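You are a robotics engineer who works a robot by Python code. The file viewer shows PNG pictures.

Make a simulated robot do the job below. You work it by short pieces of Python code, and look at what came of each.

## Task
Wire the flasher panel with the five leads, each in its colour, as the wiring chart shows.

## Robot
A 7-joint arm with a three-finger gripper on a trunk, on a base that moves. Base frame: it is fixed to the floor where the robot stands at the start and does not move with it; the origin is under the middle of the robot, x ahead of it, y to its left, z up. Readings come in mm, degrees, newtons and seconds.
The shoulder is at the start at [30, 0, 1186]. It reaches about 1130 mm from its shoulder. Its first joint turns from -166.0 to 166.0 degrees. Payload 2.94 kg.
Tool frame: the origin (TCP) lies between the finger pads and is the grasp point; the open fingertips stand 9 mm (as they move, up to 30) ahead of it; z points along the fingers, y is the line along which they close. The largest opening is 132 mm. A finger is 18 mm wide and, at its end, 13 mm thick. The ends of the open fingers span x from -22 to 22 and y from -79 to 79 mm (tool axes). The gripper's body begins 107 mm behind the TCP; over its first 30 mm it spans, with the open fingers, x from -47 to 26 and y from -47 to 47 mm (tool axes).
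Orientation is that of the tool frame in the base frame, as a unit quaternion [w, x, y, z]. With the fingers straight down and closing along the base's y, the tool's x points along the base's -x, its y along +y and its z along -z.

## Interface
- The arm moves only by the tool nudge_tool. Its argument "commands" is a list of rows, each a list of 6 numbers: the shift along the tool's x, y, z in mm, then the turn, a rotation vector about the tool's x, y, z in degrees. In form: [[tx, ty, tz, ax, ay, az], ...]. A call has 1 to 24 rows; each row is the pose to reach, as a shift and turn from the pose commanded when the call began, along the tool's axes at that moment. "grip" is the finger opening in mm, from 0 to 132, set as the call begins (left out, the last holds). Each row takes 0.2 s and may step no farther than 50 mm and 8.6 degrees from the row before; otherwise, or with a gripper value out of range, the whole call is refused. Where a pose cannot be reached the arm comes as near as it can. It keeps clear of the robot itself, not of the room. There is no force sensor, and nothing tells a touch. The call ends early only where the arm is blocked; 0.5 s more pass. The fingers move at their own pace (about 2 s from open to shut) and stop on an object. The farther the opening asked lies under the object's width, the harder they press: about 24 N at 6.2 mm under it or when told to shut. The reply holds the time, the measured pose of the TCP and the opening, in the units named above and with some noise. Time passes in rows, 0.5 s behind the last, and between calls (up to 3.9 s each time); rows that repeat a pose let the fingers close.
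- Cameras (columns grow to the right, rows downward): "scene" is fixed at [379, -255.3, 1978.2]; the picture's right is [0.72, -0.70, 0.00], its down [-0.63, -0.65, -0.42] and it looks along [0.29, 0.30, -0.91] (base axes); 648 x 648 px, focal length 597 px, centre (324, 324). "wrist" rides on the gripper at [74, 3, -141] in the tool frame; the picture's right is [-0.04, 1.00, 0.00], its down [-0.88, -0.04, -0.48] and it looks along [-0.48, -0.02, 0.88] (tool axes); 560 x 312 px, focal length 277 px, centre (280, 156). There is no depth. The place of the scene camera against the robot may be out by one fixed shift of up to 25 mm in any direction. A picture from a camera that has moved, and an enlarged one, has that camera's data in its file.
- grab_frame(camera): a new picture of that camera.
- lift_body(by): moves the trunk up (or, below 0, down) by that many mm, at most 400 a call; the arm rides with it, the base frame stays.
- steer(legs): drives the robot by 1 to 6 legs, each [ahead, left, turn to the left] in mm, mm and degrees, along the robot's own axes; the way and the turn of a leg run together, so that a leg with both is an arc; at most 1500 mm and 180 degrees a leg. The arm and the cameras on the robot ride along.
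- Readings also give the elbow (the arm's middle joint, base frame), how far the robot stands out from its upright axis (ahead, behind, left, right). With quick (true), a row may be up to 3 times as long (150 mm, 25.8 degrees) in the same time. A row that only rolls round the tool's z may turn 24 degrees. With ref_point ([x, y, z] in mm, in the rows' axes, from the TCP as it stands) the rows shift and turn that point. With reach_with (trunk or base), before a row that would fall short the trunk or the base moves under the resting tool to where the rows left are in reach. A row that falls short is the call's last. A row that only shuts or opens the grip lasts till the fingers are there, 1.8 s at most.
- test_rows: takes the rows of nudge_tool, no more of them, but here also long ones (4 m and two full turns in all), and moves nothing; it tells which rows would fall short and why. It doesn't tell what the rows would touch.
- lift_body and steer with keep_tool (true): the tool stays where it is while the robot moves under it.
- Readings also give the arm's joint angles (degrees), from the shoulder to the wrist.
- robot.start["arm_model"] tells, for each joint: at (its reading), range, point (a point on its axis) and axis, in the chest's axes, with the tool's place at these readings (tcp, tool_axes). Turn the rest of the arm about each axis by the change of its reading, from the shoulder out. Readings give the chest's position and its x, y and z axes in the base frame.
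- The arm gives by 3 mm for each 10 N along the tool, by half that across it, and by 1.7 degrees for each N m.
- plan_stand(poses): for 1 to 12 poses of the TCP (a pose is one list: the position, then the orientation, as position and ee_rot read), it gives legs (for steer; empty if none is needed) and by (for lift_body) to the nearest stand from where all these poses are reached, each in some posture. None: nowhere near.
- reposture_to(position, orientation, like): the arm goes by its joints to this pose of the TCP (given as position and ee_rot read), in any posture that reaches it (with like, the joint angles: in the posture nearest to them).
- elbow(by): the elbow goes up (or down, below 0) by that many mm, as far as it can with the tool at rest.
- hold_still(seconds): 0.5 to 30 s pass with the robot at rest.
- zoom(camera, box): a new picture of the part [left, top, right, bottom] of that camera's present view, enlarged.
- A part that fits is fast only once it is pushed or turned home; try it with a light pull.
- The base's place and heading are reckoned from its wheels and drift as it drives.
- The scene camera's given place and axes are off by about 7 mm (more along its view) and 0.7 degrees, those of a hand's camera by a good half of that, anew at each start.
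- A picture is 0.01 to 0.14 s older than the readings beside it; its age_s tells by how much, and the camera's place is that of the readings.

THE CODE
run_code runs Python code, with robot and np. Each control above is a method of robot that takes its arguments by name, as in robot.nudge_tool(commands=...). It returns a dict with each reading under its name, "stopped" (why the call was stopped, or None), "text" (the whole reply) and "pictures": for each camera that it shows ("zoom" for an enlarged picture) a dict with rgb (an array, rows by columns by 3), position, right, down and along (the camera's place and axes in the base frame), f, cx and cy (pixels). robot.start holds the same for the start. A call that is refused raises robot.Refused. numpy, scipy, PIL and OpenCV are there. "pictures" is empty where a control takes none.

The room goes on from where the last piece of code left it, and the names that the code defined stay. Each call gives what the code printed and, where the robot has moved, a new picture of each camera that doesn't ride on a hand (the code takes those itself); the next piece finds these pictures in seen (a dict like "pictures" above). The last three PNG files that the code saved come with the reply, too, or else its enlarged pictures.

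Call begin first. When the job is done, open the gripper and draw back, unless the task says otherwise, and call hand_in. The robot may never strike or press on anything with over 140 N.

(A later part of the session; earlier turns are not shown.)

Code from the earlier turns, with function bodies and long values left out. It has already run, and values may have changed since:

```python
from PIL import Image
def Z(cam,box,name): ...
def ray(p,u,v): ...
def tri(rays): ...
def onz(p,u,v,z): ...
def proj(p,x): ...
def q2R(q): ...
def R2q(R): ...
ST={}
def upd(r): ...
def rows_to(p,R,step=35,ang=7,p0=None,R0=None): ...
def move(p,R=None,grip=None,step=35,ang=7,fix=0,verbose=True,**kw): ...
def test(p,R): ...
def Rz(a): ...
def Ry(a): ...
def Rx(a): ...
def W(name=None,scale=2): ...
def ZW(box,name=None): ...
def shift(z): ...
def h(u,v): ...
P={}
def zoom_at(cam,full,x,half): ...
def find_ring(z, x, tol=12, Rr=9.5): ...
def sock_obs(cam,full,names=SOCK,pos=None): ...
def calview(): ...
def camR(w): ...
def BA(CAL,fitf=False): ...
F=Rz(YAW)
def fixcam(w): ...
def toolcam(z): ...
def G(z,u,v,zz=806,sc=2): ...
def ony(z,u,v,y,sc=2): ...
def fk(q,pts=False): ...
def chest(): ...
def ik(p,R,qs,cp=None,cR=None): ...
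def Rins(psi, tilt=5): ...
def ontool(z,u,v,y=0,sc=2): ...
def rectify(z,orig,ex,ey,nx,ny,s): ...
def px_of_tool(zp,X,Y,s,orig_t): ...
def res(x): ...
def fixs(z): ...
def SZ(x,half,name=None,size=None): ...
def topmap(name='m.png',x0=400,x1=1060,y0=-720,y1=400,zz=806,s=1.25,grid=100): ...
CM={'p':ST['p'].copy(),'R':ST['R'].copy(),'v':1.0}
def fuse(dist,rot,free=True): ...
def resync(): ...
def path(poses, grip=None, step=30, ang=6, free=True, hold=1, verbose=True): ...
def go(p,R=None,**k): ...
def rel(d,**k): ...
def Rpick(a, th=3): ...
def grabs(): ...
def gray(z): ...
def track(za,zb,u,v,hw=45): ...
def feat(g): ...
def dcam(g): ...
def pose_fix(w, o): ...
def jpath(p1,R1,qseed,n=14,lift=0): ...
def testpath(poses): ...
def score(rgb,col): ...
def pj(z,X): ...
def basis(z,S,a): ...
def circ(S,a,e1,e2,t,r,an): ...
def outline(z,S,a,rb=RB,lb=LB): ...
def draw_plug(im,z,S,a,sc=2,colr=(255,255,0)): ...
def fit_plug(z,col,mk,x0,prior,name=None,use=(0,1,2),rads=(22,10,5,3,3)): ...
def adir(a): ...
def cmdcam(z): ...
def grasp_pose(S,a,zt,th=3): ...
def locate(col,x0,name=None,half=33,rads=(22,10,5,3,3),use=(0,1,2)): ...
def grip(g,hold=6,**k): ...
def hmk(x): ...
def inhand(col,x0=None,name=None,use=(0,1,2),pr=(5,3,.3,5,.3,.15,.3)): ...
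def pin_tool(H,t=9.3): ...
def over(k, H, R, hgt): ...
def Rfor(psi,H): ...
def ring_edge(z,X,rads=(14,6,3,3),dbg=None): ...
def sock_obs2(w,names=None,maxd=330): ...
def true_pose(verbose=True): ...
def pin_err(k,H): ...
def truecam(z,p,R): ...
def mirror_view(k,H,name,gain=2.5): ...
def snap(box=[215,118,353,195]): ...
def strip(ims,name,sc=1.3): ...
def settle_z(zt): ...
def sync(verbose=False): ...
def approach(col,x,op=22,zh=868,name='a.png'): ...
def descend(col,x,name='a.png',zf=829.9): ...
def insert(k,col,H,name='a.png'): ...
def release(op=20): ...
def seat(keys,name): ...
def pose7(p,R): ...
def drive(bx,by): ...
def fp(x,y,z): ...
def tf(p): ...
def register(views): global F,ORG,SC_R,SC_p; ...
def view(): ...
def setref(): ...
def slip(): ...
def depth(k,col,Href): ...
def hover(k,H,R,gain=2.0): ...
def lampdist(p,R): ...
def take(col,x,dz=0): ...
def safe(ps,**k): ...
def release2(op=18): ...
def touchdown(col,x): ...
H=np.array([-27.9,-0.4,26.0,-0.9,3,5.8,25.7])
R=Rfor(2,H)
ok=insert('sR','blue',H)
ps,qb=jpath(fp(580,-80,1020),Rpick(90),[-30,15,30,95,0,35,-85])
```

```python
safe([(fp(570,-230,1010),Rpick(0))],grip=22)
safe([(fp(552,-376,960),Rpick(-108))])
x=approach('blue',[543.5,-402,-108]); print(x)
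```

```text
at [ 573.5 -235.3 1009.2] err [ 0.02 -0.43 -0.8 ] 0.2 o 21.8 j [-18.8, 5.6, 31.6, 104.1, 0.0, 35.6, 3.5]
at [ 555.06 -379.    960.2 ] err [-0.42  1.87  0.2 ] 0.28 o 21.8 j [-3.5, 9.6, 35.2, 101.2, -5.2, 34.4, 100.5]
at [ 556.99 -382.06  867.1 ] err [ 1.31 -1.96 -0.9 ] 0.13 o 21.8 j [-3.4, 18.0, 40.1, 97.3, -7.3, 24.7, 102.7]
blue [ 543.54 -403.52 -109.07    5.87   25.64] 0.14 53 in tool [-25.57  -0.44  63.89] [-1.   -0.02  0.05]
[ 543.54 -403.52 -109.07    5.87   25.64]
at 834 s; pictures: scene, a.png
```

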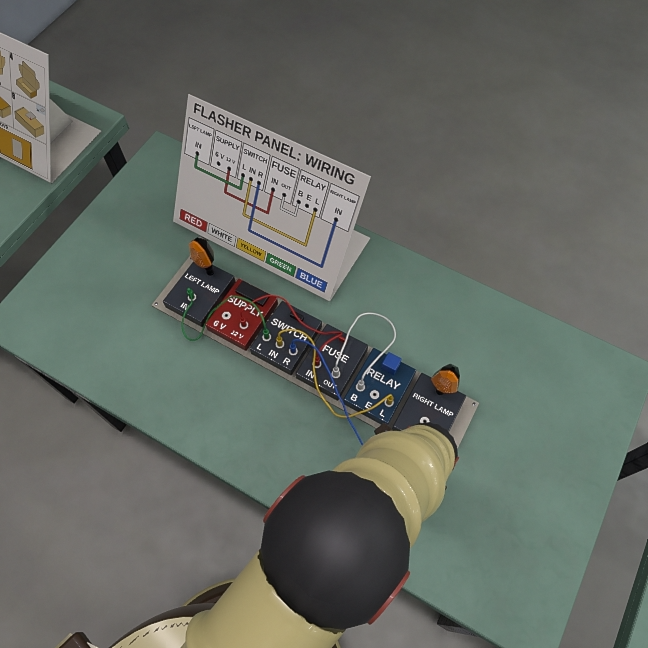

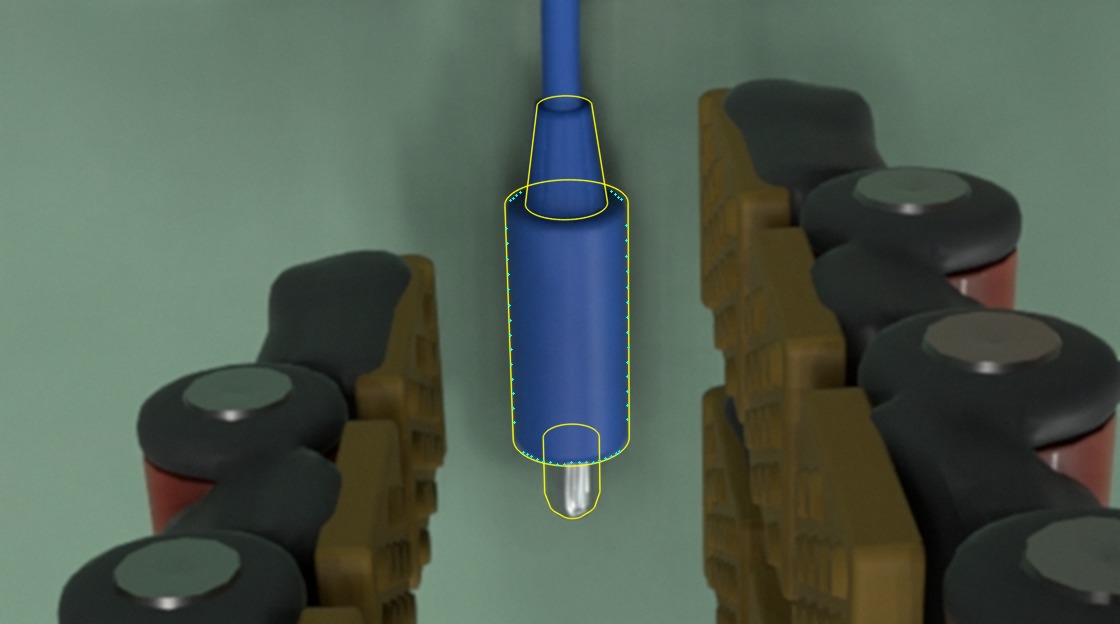

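```python
x=descend('blue',x); x=touchdown('blue',x)
grip(6); rel([0,0,12],step=6,free=False)
H0=inhand('blue',np.array([-27,-0.4,26.0,-1,3,5.8,25.7]),'a.png',pr=(5,.3,.05,.5,.05,.15,.3)); print(H0)
```

```text
blue [ 543.81 -403.58 -109.04    5.84   25.56] 0.23 53 in tool [-25.86   0.05  41.23] [-1.   -0.    0.05]
blue [ 543.66 -403.55 -109.16    5.82   25.7 ] 0.27 53 in tool [-26.51  -0.46  30.46] [-1.   -0.    0.05]
sync None [ 556.38 -381.83  829.9 ]
blue [ 543.88 -403.69 -108.81    5.83   25.75] 0.25 53 in tool [-26.88   0.25  26.24] [-1.    0.01  0.05]
blue [ 543.89 -403.72 -108.76    5.82   25.77] 0.24 53 in tool [-26.9    0.27  26.24] [-1.    0.01  0.05]
blue [ 544.03 -403.19 -108.76    5.81   25.69] 0.27 53 in tool [-26.4    0.24  25.42] [-1.    0.01  0.05]
steps 1 x at z=26: -26.752752427803685
at [ 557.15 -381.16  830.6 ] err [0.76 0.66 0.9 ] 0.29 o 11.8 j [-3.4, 21.7, 41.8, 95.1, -7.9, 21.5, 104.7]
at [ 555.5 -381.1  841.6] err [-0.88  0.72 -0.1 ] 0.12 o 11.8 j [-3.3, 20.4, 41.4, 95.9, -7.6, 22.4, 104.3]
in hand [-27.74  -0.26  26.    -0.55   3.     5.75  25.76] 0.31 53
[-27.74  -0.26  26.    -0.55   3.     5.75  25.76]
at 842 s; pictures: scene, a.png
```

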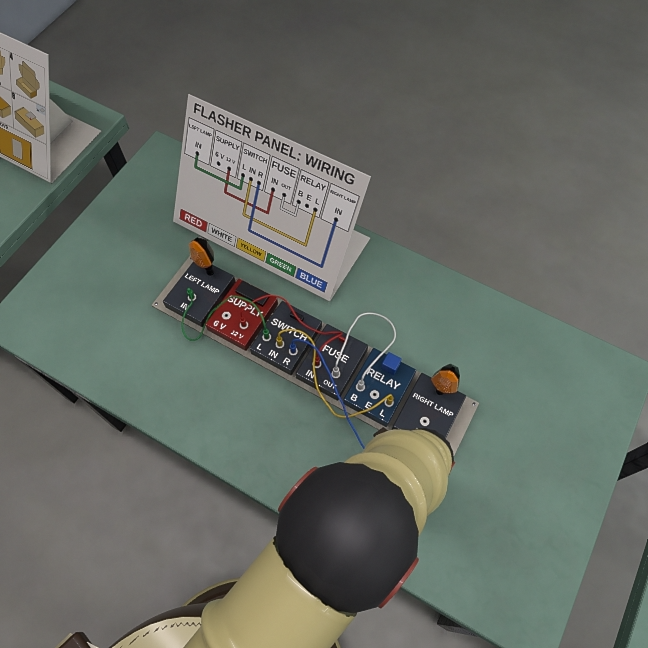

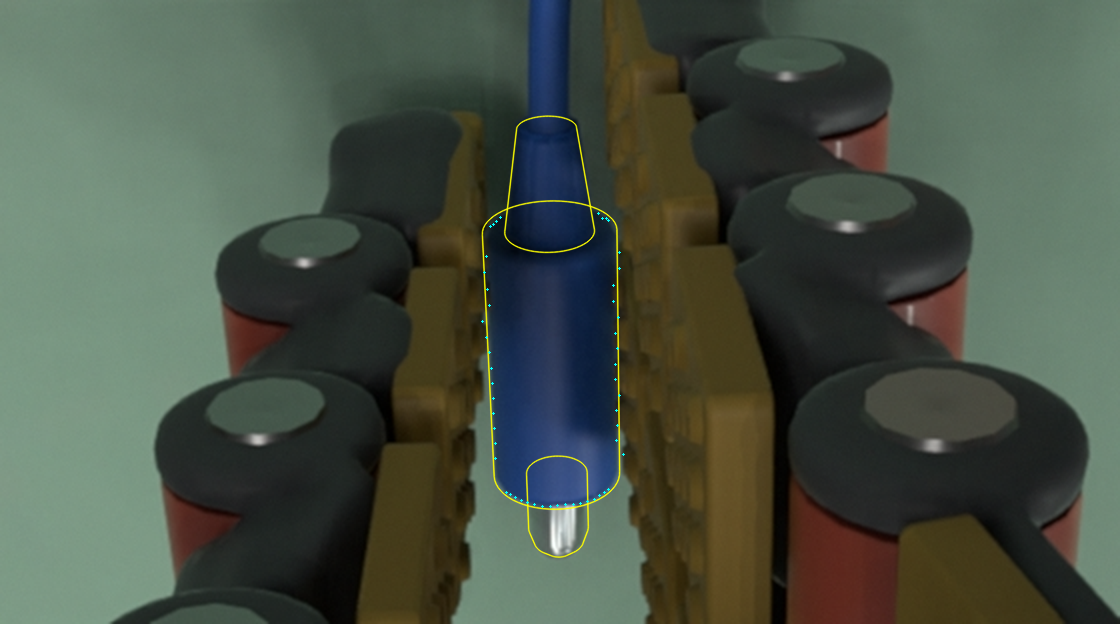

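```python
safe([(fp(565,-350,870),Rpick(-108)),(fp(580,-320,910),Rpick(-108)),(fp(590,-290,950),Rpick(-108))],step=20)
import inspect
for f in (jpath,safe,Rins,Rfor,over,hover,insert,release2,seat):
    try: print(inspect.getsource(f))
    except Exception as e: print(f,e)
for psi in (0,10,20,30):
    R=Rins(psi,3)
    ps,qb=jpath(P['RL']+[0,0,100]-R[:,2]*26-F[:,0]*50+F[:,1]*30,R,[10,35,50,95,135,88,0],lift=10)
    print(psi,qb,len(ps),min(lampdist(p,r) for p,r in ps))
```

```text
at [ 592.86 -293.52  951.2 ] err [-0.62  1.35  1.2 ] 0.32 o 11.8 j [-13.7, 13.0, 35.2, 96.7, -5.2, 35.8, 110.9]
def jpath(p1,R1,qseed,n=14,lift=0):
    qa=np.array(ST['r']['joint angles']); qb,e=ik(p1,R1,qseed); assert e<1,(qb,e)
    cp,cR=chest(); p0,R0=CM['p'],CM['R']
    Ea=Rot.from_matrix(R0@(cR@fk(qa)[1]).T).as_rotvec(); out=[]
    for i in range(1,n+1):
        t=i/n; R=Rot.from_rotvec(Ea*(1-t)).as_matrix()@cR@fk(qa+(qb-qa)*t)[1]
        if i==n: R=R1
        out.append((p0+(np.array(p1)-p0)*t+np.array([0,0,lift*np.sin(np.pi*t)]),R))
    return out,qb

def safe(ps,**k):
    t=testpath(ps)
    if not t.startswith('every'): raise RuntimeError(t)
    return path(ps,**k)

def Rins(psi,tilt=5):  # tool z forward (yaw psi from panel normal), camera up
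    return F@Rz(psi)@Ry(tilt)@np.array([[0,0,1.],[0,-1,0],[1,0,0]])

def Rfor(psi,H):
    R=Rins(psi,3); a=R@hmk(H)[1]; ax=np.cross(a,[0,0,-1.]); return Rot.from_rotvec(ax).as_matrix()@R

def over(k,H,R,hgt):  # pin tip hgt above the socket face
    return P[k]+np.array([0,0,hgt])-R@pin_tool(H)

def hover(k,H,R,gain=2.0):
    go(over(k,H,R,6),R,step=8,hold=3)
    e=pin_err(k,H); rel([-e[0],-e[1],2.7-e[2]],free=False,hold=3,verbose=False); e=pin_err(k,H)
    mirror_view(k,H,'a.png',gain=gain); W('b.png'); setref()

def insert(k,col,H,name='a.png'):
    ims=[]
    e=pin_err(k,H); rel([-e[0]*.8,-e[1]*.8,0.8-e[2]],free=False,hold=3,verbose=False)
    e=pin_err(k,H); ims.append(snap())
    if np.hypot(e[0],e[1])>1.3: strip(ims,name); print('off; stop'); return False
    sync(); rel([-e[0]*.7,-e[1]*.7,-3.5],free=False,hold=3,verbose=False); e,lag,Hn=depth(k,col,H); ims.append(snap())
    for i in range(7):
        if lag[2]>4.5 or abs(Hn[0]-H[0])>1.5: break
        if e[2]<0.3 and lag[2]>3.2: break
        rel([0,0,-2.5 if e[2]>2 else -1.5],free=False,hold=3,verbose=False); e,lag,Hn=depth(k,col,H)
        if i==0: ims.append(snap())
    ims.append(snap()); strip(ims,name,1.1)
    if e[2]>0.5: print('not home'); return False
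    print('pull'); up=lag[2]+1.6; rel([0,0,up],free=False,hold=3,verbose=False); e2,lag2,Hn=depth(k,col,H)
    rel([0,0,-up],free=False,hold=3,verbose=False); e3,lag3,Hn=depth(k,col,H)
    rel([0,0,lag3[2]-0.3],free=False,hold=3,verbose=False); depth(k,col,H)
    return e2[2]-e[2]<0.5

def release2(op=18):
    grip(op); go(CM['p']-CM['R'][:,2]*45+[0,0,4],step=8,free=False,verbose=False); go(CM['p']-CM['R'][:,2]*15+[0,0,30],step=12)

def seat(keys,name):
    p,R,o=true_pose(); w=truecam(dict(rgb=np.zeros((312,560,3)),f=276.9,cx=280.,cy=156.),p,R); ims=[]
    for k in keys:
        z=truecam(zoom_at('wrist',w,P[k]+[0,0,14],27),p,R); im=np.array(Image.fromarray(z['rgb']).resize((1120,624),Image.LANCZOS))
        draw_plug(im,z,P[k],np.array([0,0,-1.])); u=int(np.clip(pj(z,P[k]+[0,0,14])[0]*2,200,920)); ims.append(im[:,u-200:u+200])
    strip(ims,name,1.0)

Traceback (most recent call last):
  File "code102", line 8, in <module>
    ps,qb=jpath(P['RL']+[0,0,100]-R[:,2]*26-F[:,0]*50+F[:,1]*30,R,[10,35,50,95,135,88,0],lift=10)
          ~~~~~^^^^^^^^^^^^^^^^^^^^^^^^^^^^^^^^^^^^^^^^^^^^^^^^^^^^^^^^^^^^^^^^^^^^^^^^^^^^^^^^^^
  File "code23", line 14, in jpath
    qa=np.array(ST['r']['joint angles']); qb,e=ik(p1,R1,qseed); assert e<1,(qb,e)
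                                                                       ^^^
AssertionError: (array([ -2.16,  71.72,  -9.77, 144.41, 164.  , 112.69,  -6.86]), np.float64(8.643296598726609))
at 844 s; pictures: scene
```

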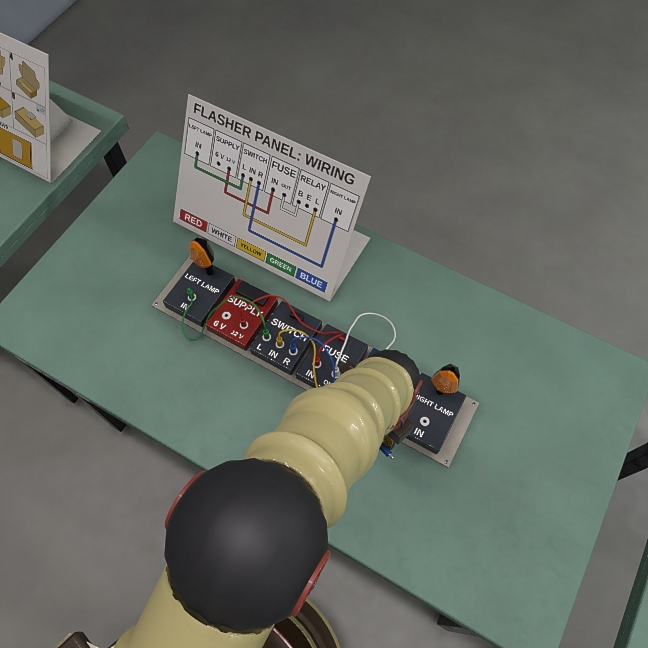

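```python
H=np.array([H0[0],-0.4,26.0,-0.9,3,5.8,25.7])
for psi in (10,15,20,25,30):
    R=Rins(psi,3)
    try:
        ps,qb=jpath(P['RL']+[0,0,100]-R[:,2]*26-F[:,0]*50+F[:,1]*30,R,[10,35,50,95,135,88,0],lift=10)
    except AssertionError as e:
        print(psi,e); continue
    R2=Rfor(psi,H)
    print(psi,qb,len(ps),min(lampdist(p,r) for p,r in ps), lampdist(over('RL',H,R2,0),R2))
    print('   ',testpath(ps+[(over('RL',H,R2,40),R2),(over('RL',H,R2,-12),R2)])[:300])
    print('   ',ik(over('RL',H,R2,-10),R2,qb))
```

```text
10 [  5.04  57.19  15.   129.42 148.3  105.69 -11.09] 14 86 30
    every row is in reach
    (array([  6.56,  65.79,  15.  , 115.02, 147.53, 100.53,  -9.24]), np.float64(3.1116495358873853e-13))
15 [  8.96  56.6   15.   127.69 139.65 102.   -12.3 ] 14 86 30
    every row is in reach
    (array([  9.79,  65.47,  15.  , 113.18, 139.51,  97.56,  -9.66]), np.float64(1.8943035025173827e-13))
20 [ 12.25  56.03  15.   125.55 131.77  98.29 -12.24] 14 86 30
    every row is in reach
    (array([ 12.53,  65.2 ,  15.  , 110.93, 132.  ,  94.61,  -9.1 ]), np.float64(1.7207138577185192e-13))
25 [ 14.92  55.54  15.   123.04 124.49  94.88 -11.13] 14 86 30
    every row is in reach
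    (array([ 14.8 ,  65.01,  15.  , 108.31, 124.92,  91.91,  -7.68]), np.float64(8.300023495017895e-13))
30 [ 17.01  55.19  15.   120.21 117.67  91.98  -9.18] 14 86 30
    every row is in reach
    (array([ 16.6 ,  64.96,  15.  , 105.35, 118.19,  89.65,  -5.55]), np.float64(5.591268137066156e-13))
at 844 s; pictures: scene
```

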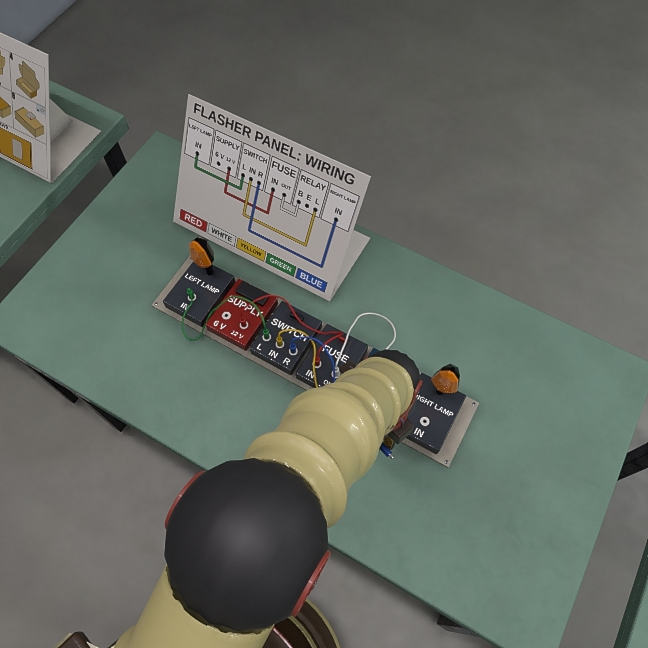

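```python
psi=22
R=Rins(psi,3)
ps,qb=jpath(P['RL']+[0,0,100]-R[:,2]*26-F[:,0]*50+F[:,1]*30,R,[10,35,50,95,135,88,0],lift=10)
print([int(np.linalg.norm(p+r@np.array([12,0,24.])-P['sR']-[0,0,38])) for p,r in ps])
safe(ps,step=20,ang=4)
print({k:v for k,v in ST['r'].items() if 'elbow' in k})
W('b.png')
```

```text
[260, 260, 260, 259, 259, 260, 260, 262, 264, 267, 271, 274, 278, 282]
at [ 624.23 -329.18  937.1 ] err [ 0.3  -0.99  0.69] 0.28 o 11.8 j [13.6, 28.8, 57.5, 98.6, 128.8, 90.1, -3.7]
{'elbow': [471.9, -310.1, 1369.8]}
at 856 s; pictures: scene, b.png
```

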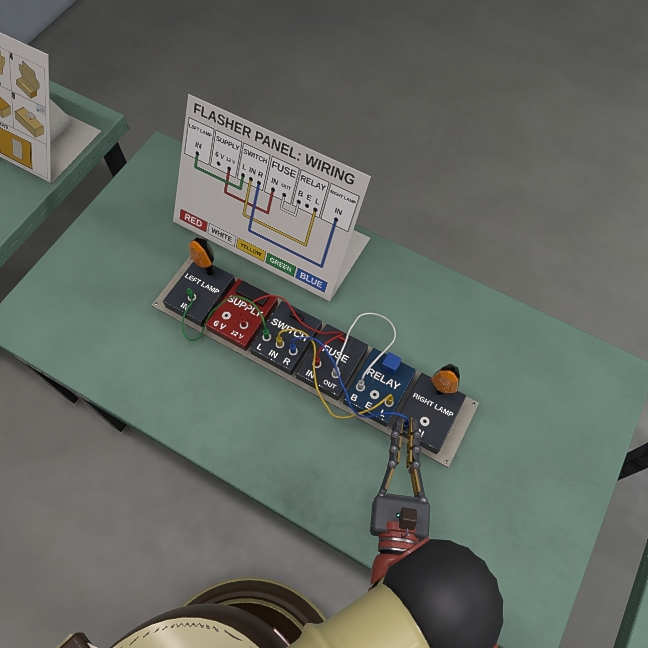

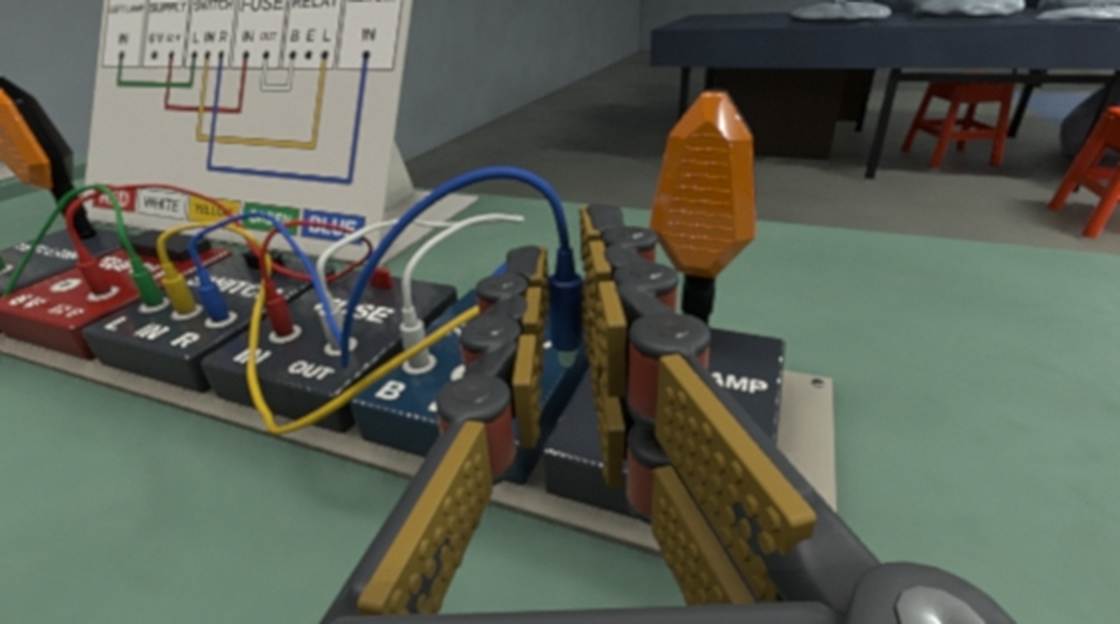

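```python
R=Rfor(psi,H)
safe([(over('RL',H,R,40),R),(over('RL',H,R,18),R)],step=12)
W('c.png')
H1=inhand('blue',H,'d.png',pr=(5,.3,.05,.5,.05,.15,.3))
hover('RL',H,R)
```

```text
at [ 676.43 -358.24  891.4 ] err [ 1.18 -0.65 -0.02] 0.29 o 11.8 j [13.4, 38.5, 54.8, 87.4, 129.4, 87.7, -1.4]
in hand [-27.63  -0.56  26.    -1.07   3.     5.62  25.68] 0.27 53
at [ 675.89 -358.3   879.7 ] err [ 0.64 -0.71  0.28] 0.15 o 11.8 j [13.4, 40.2, 54.9, 86.1, 129.5, 88.0, -1.8]
{'RL': 52, 'relL': 55, 'relE': 72, 'relB': 55, 'fIN': 46, 'sR': 34} cost 2.0 fix [-1.93  0.25 -0.91  0.01  0.03  0.04] true-cmd [-2.13  0.6  -1.47]
pin - socket [-1.91  0.41  4.63] axis [ -0.02   0.13 -57.3 ]
{'RL': 51, 'relL': 54, 'relE': 72, 'relB': 55, 'fIN': 49, 'sR': 32} cost 1.2 fix [-1.45  0.58 -0.47 -0.01  0.01  0.03] true-cmd [-1.58  0.7  -1.25]
pin - socket [0.51 0.12 2.9 ] axis [ -0.07   0.15 -57.3 ]
{'RL': 53, 'relL': 54, 'relE': 72, 'relB': 55, 'fIN': 49, 'sR': 32} cost 1.3 fix [-1.44  0.58 -0.47 -0.01  0.01  0.03] true-cmd [-1.57  0.7  -1.26]
at 860 s; pictures: scene, d.png, a.png, b.png
```

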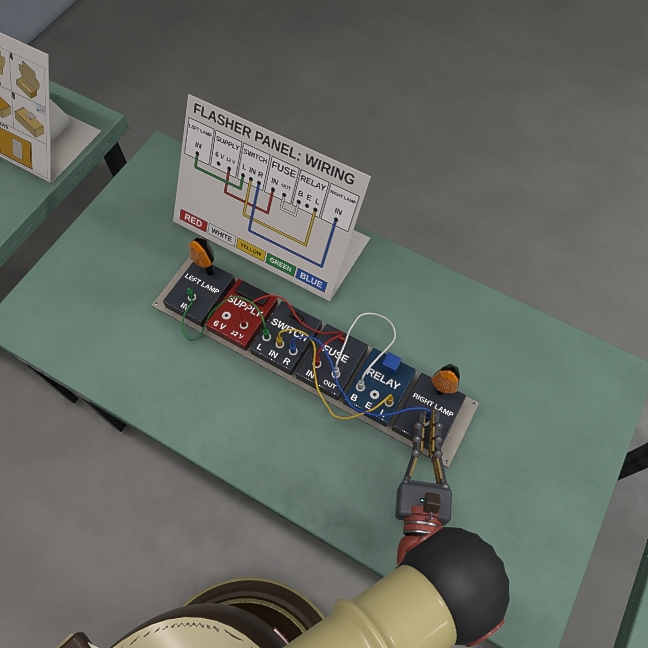

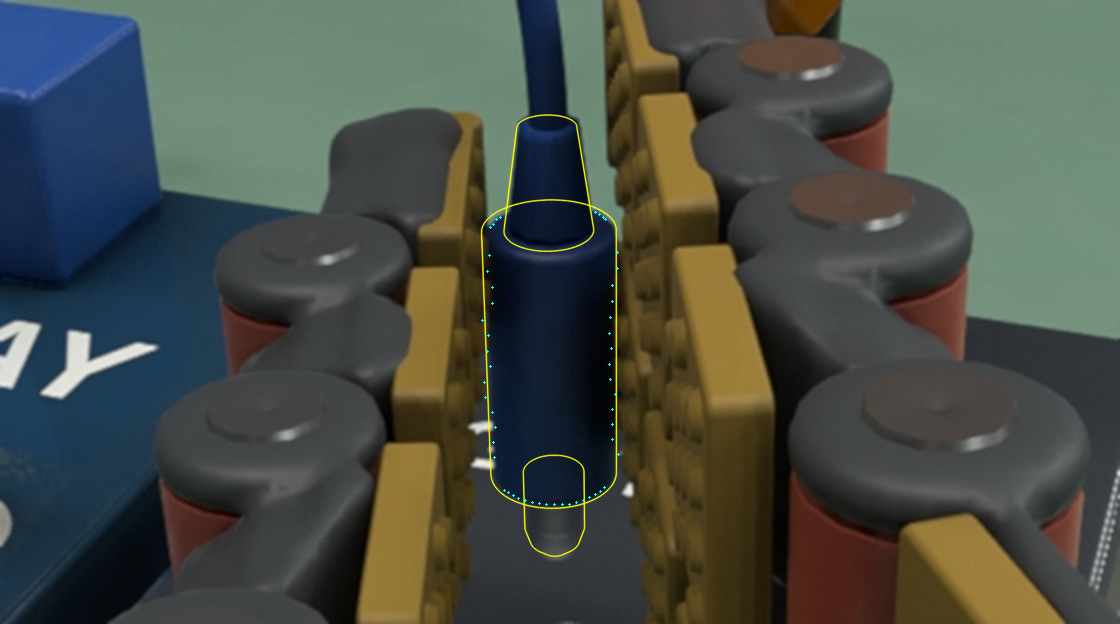

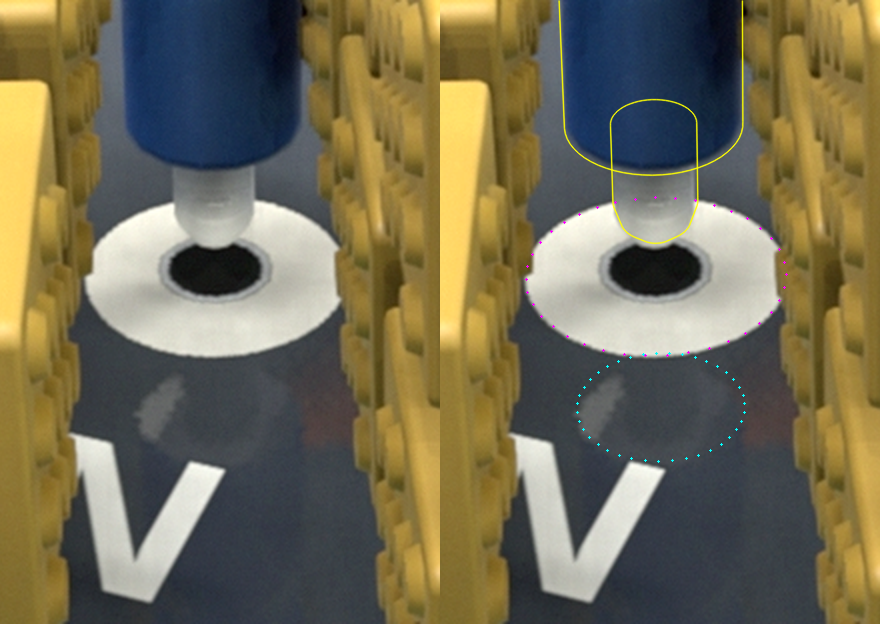

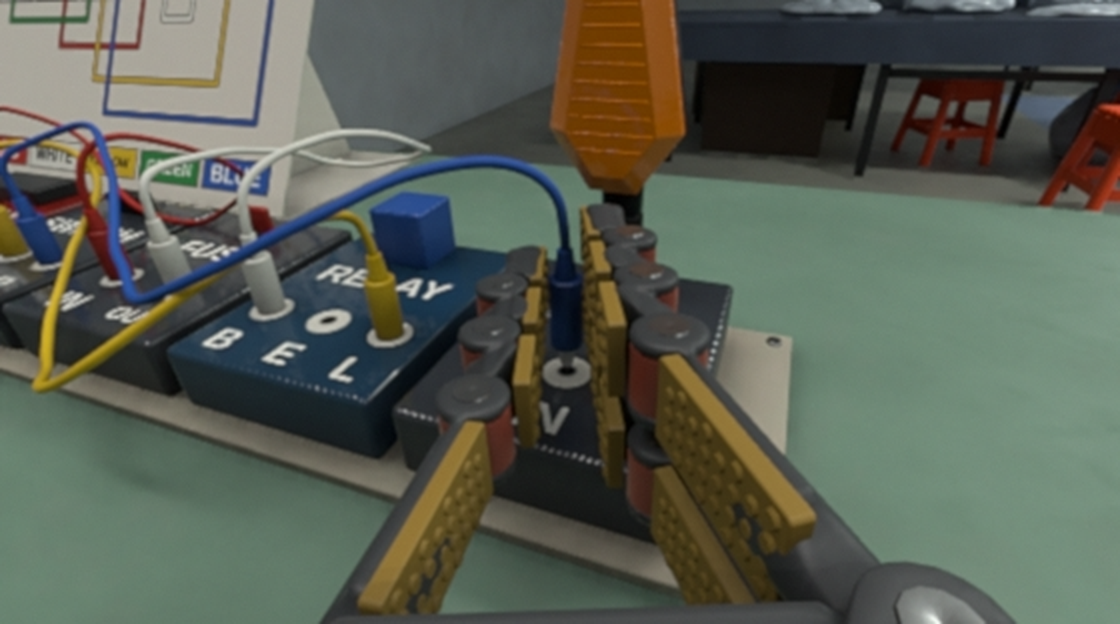

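```python
ok=insert('RL','blue',H); print(ok)
```

```text
{'RL': 53, 'relL': 54, 'relE': 72, 'relB': 55, 'fIN': 49, 'sR': 32} cost 1.2 fix [-1.49  0.59 -0.45 -0.02  0.01  0.02] true-cmd [-1.61  0.7  -1.24]
pin - socket [0.48 0.11 2.91] axis [ -0.07   0.14 -57.3 ]
{'RL': 46, 'relL': 55, 'relE': 72, 'relB': 55, 'fIN': 49, 'sR': 31} cost 1.6 fix [-1.05  0.63 -1.04  0.06  0.04  0.  ] true-cmd [-1.6   0.58 -1.59]
pin - socket [ 0.12 -0.1   0.46] axis [ -0.05   0.13 -57.3 ]
shoulder-socket [ 0.37 -0.08  6.42] lag [ 0.17 -0.06  0.36] slip [-0.32  0.    0.98] o 11.8 7
shoulder-socket [0.52 0.01 4.6 ] lag [ 0.28 -0.04  0.99] slip [-0.32  0.    0.98] o 11.8 7
shoulder-socket [ 0.48 -0.06  3.62] lag [ 0.14 -0.14  2.43] slip [-0.32  0.    0.98] o 11.8 7
shoulder-socket [0.76 0.03 1.17] lag [ 0.42 -0.08  2.3 ] slip [-0.16  0.    0.97] o 11.8 6
shoulder-socket [ 0.5  -0.16 -0.58] lag [ 0.2  -0.22  2.1 ] slip [-0.16  0.    0.97] o 11.8 6
shoulder-socket [ 0.76  0.1  -1.08] lag [ 0.4  -0.02  3.03] slip [-0.16  0.    0.97] o 11.8 6
shoulder-socket [ 0.84  0.13 -1.13] lag [ 0.35 -0.04  4.36] slip [-0.16  0.    0.97] o 11.8 6
pull
shoulder-socket [-0.07 -0.02 -0.97] lag [-0.15  0.14 -0.85] slip [-0.32  0.    0.96] o 11.8 6
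shoulder-socket [ 0.4   0.1  -1.21] lag [-0.04  0.03  4.53] slip [-0.32  0.    0.97] o 11.8 6
shoulder-socket [ 0.42  0.   -1.06] lag [ 0.21 -0.    0.49] slip [-0.16  0.    0.97] o 11.8 6
True
at 870 s; pictures: scene, a.png
```

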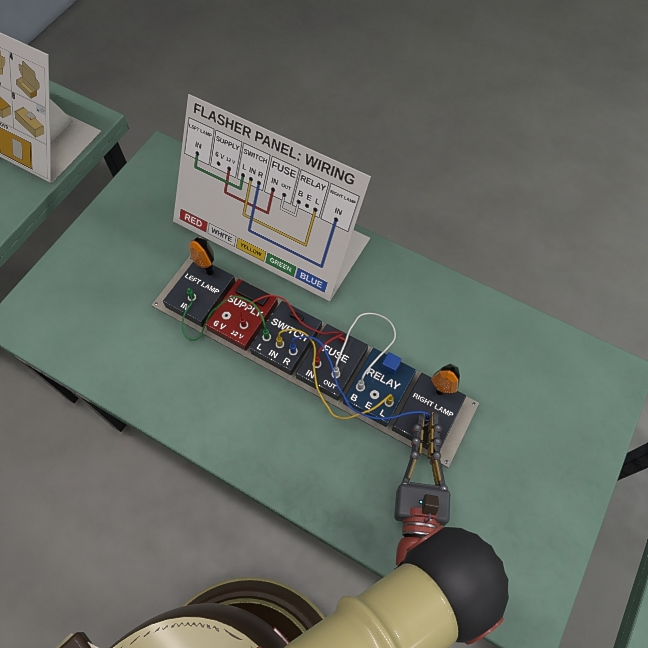

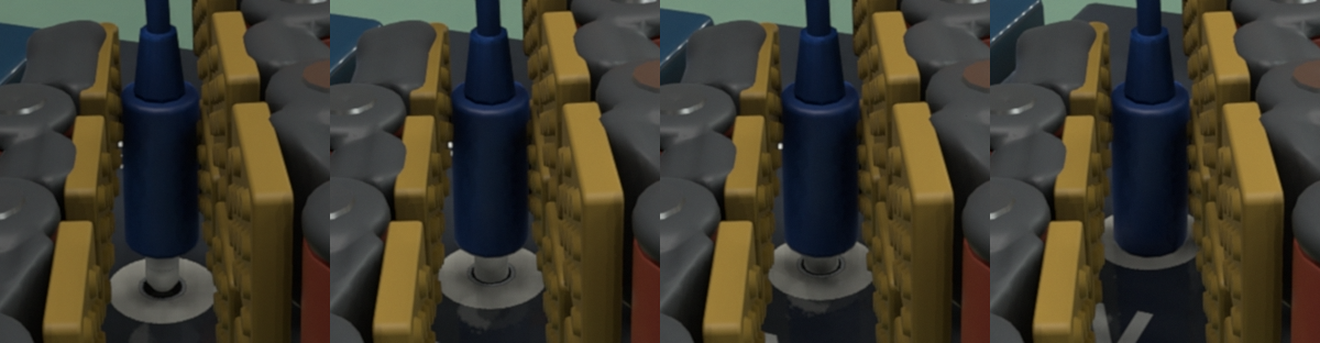

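```python
release2(19)
seat(['RL','relL','relB'],'b.png'); W('c.png')
```

```text
at [ 676.3  -359.04  863.3 ] err [ 0.99 -1.39  0.71] 0.27 o 18.8 j [13.4, 42.7, 55.0, 84.0, 129.4, 88.5, -2.2]
at [ 621.81 -382.07  899.3 ] err [ 2.09 -2.09 -0.45] 0.38 o 18.8 j [20.8, 35.5, 57.0, 91.6, 122.1, 89.6, -4.4]
{'RL': 56, 'relL': 55, 'relE': 72, 'relB': 55} cost 0.7 fix [-0.97 -0.22 -0.63 -0.02  0.02  0.02] true-cmd [-1.3  -0.3  -0.58]
at 874 s; pictures: scene, b.png, c.png
```

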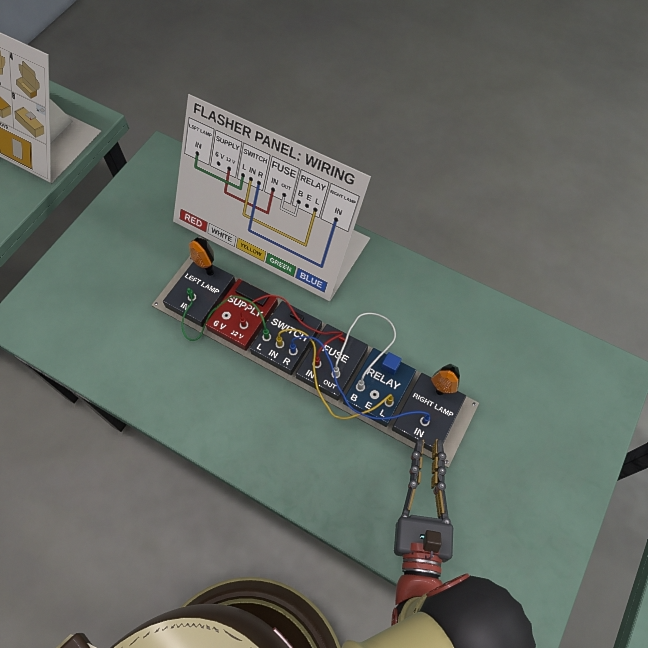

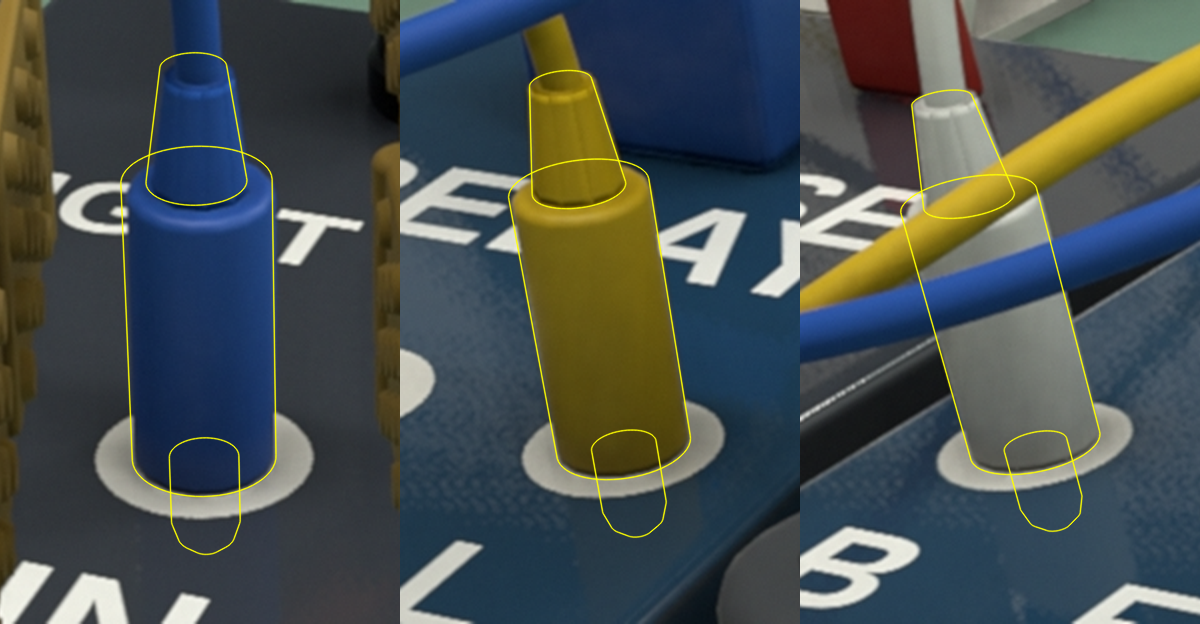

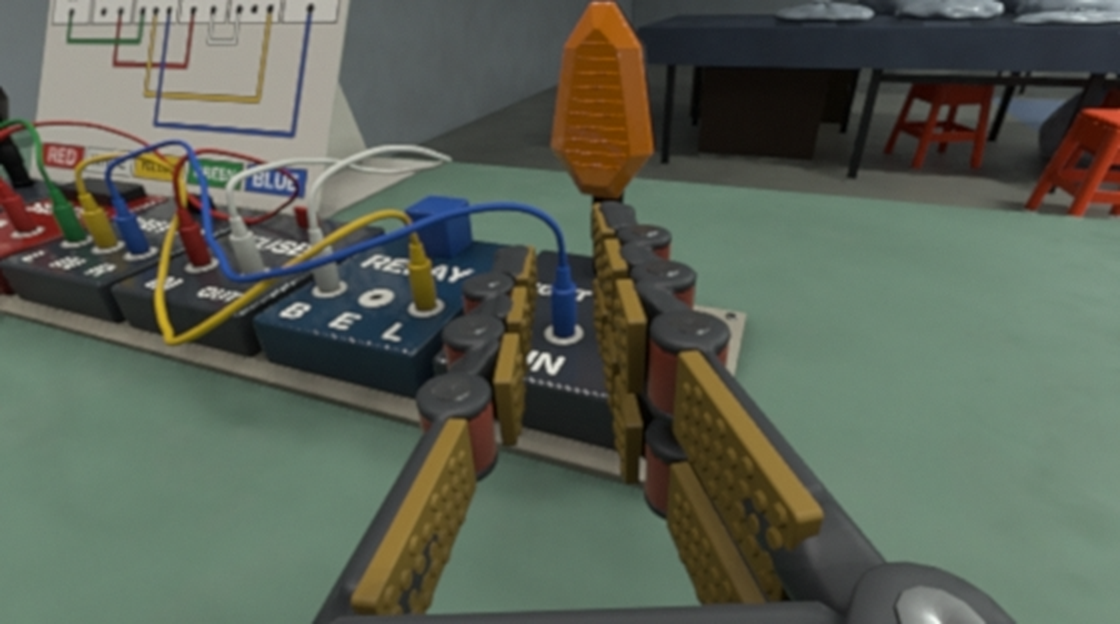

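```python
safe([(fp(570,-390,930),Rins(25,3))],grip=90)
safe([(fp(570,-250,930),Rins(35,3)),(fp(575,-140,920),Rins(38,3))],step=25)
W('c.png')
seat(['fOUT','fIN','sR'],'a.png'); seat(['sIN','sL','12V'],'b.png')
```

```text
at [ 574.21 -394.92  930.9 ] err [ 0.73 -0.04  0.9 ] 0.29 o 89.6 j [28.3, 30.0, 57.0, 97.1, 111.4, 88.4, -3.9]
at [ 576.96 -145.87  919.7 ] err [-1.52 -1.   -0.3 ] 0.33 o 89.6 j [-6.7, 30.9, 60.9, 100.4, 133.3, 95.4, -9.1]
{'relL': 50, 'fIN': 48} cost 0.5 fix [-0.93 -0.04 -0.11  0.03  0.02 -0.01] true-cmd [-1.06  0.08 -1.11]
{'relL': 50, 'fIN': 48} cost 0.6 fix [-0.93 -0.05 -0.11  0.03  0.03 -0.01] true-cmd [-1.06  0.07 -1.1 ]
at 880 s; pictures: scene, c.png, a.png, b.png
```

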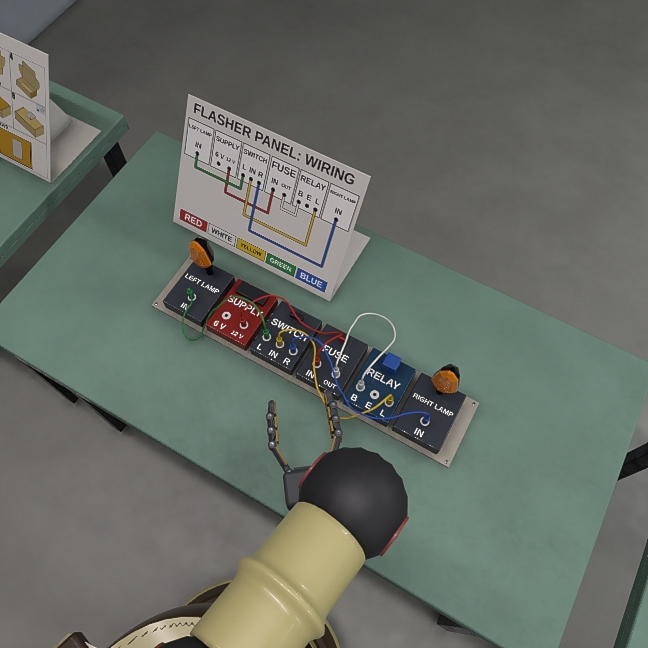

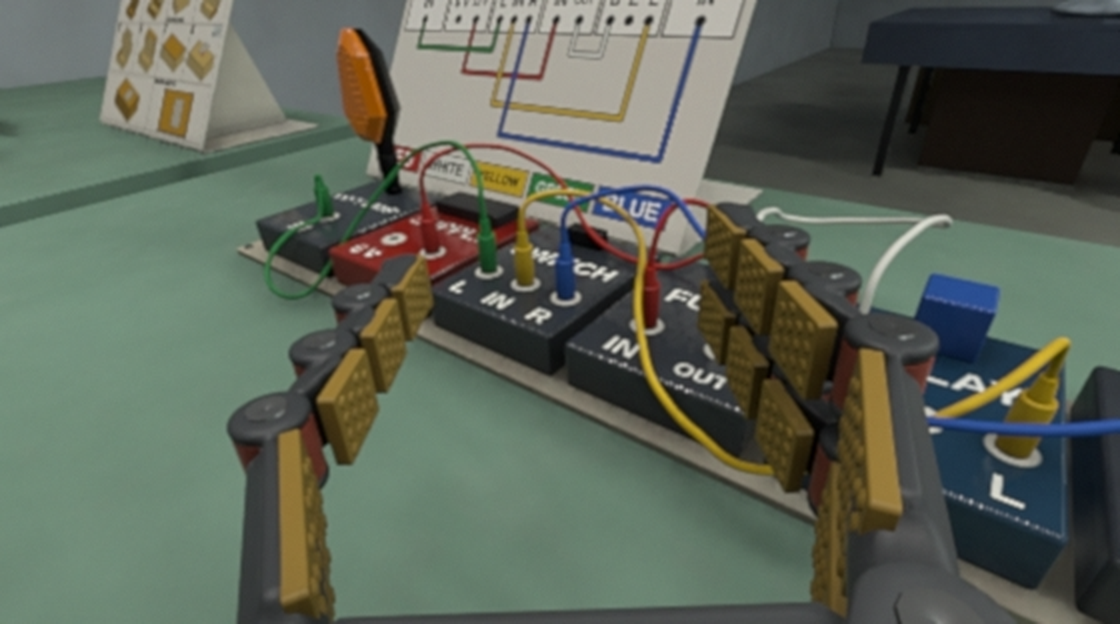

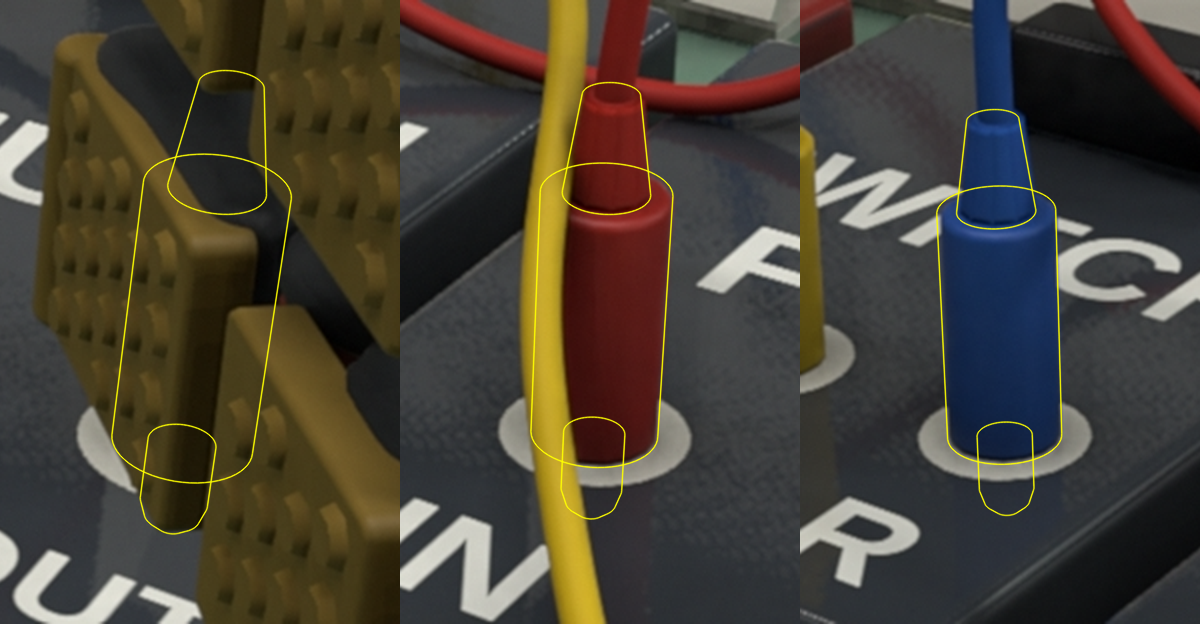

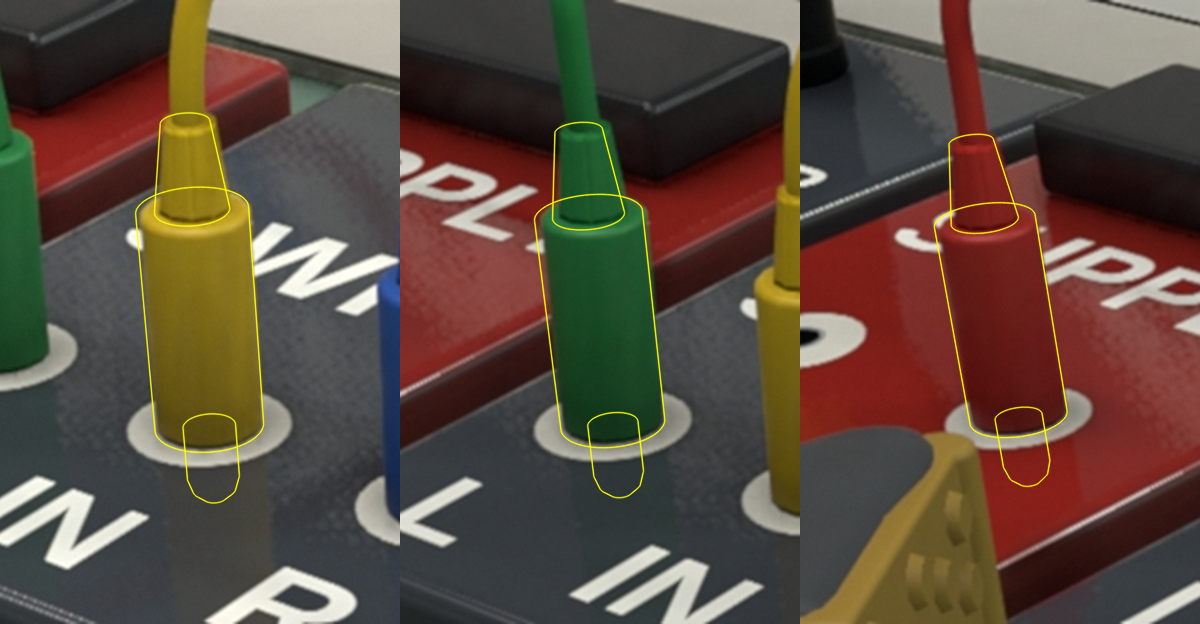

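```python
safe([(fp(565,-200,935),Rins(25,3))],step=25)
seat(['fOUT','fIN','relB'],'a.png')
safe([(fp(565,-100,930),Rins(42,3)),(fp(570,50,925),Rins(58,3))],step=25)
seat(['LL','12V','sL'],'b.png')
z=robot.zoom(camera='scene',box=[140,85,490,475])['pictures']['zoom']['rgb']; print(z.shape)
Image.fromarray(z).resize((int(z.shape[1]*1.8),int(z.shape[0]*1.8)),Image.LANCZOS).save('c.png')
```

```text
at [ 569.75 -205.29  933.3 ] err [ 1.27 -0.42 -1.7 ] 0.36 o 89.6 j [-3.4, 28.0, 63.1, 104.9, 142.3, 100.1, -10.1]
{'RL': 55} cost 0.7 fix [-0.52  0.3  -1.01  0.01  0.03  0.01] true-cmd [-0.61  0.09 -1.76]
at [573.24  43.43 925.9 ] err [-0.24 -1.69  0.9 ] 0.3 o 89.6 j [-28.4, 32.5, 55.8, 95.1, 135.1, 89.6, -2.4]
{'sR': 55, '6V': 49} cost 0.3 fix [-0.25 -0.25  0.28 -0.03 -0.01  0.03] true-cmd [-1.29 -0.2   1.2 ]
(648, 648, 3)
at 884 s; pictures: scene, a.png, b.png, c.png
```

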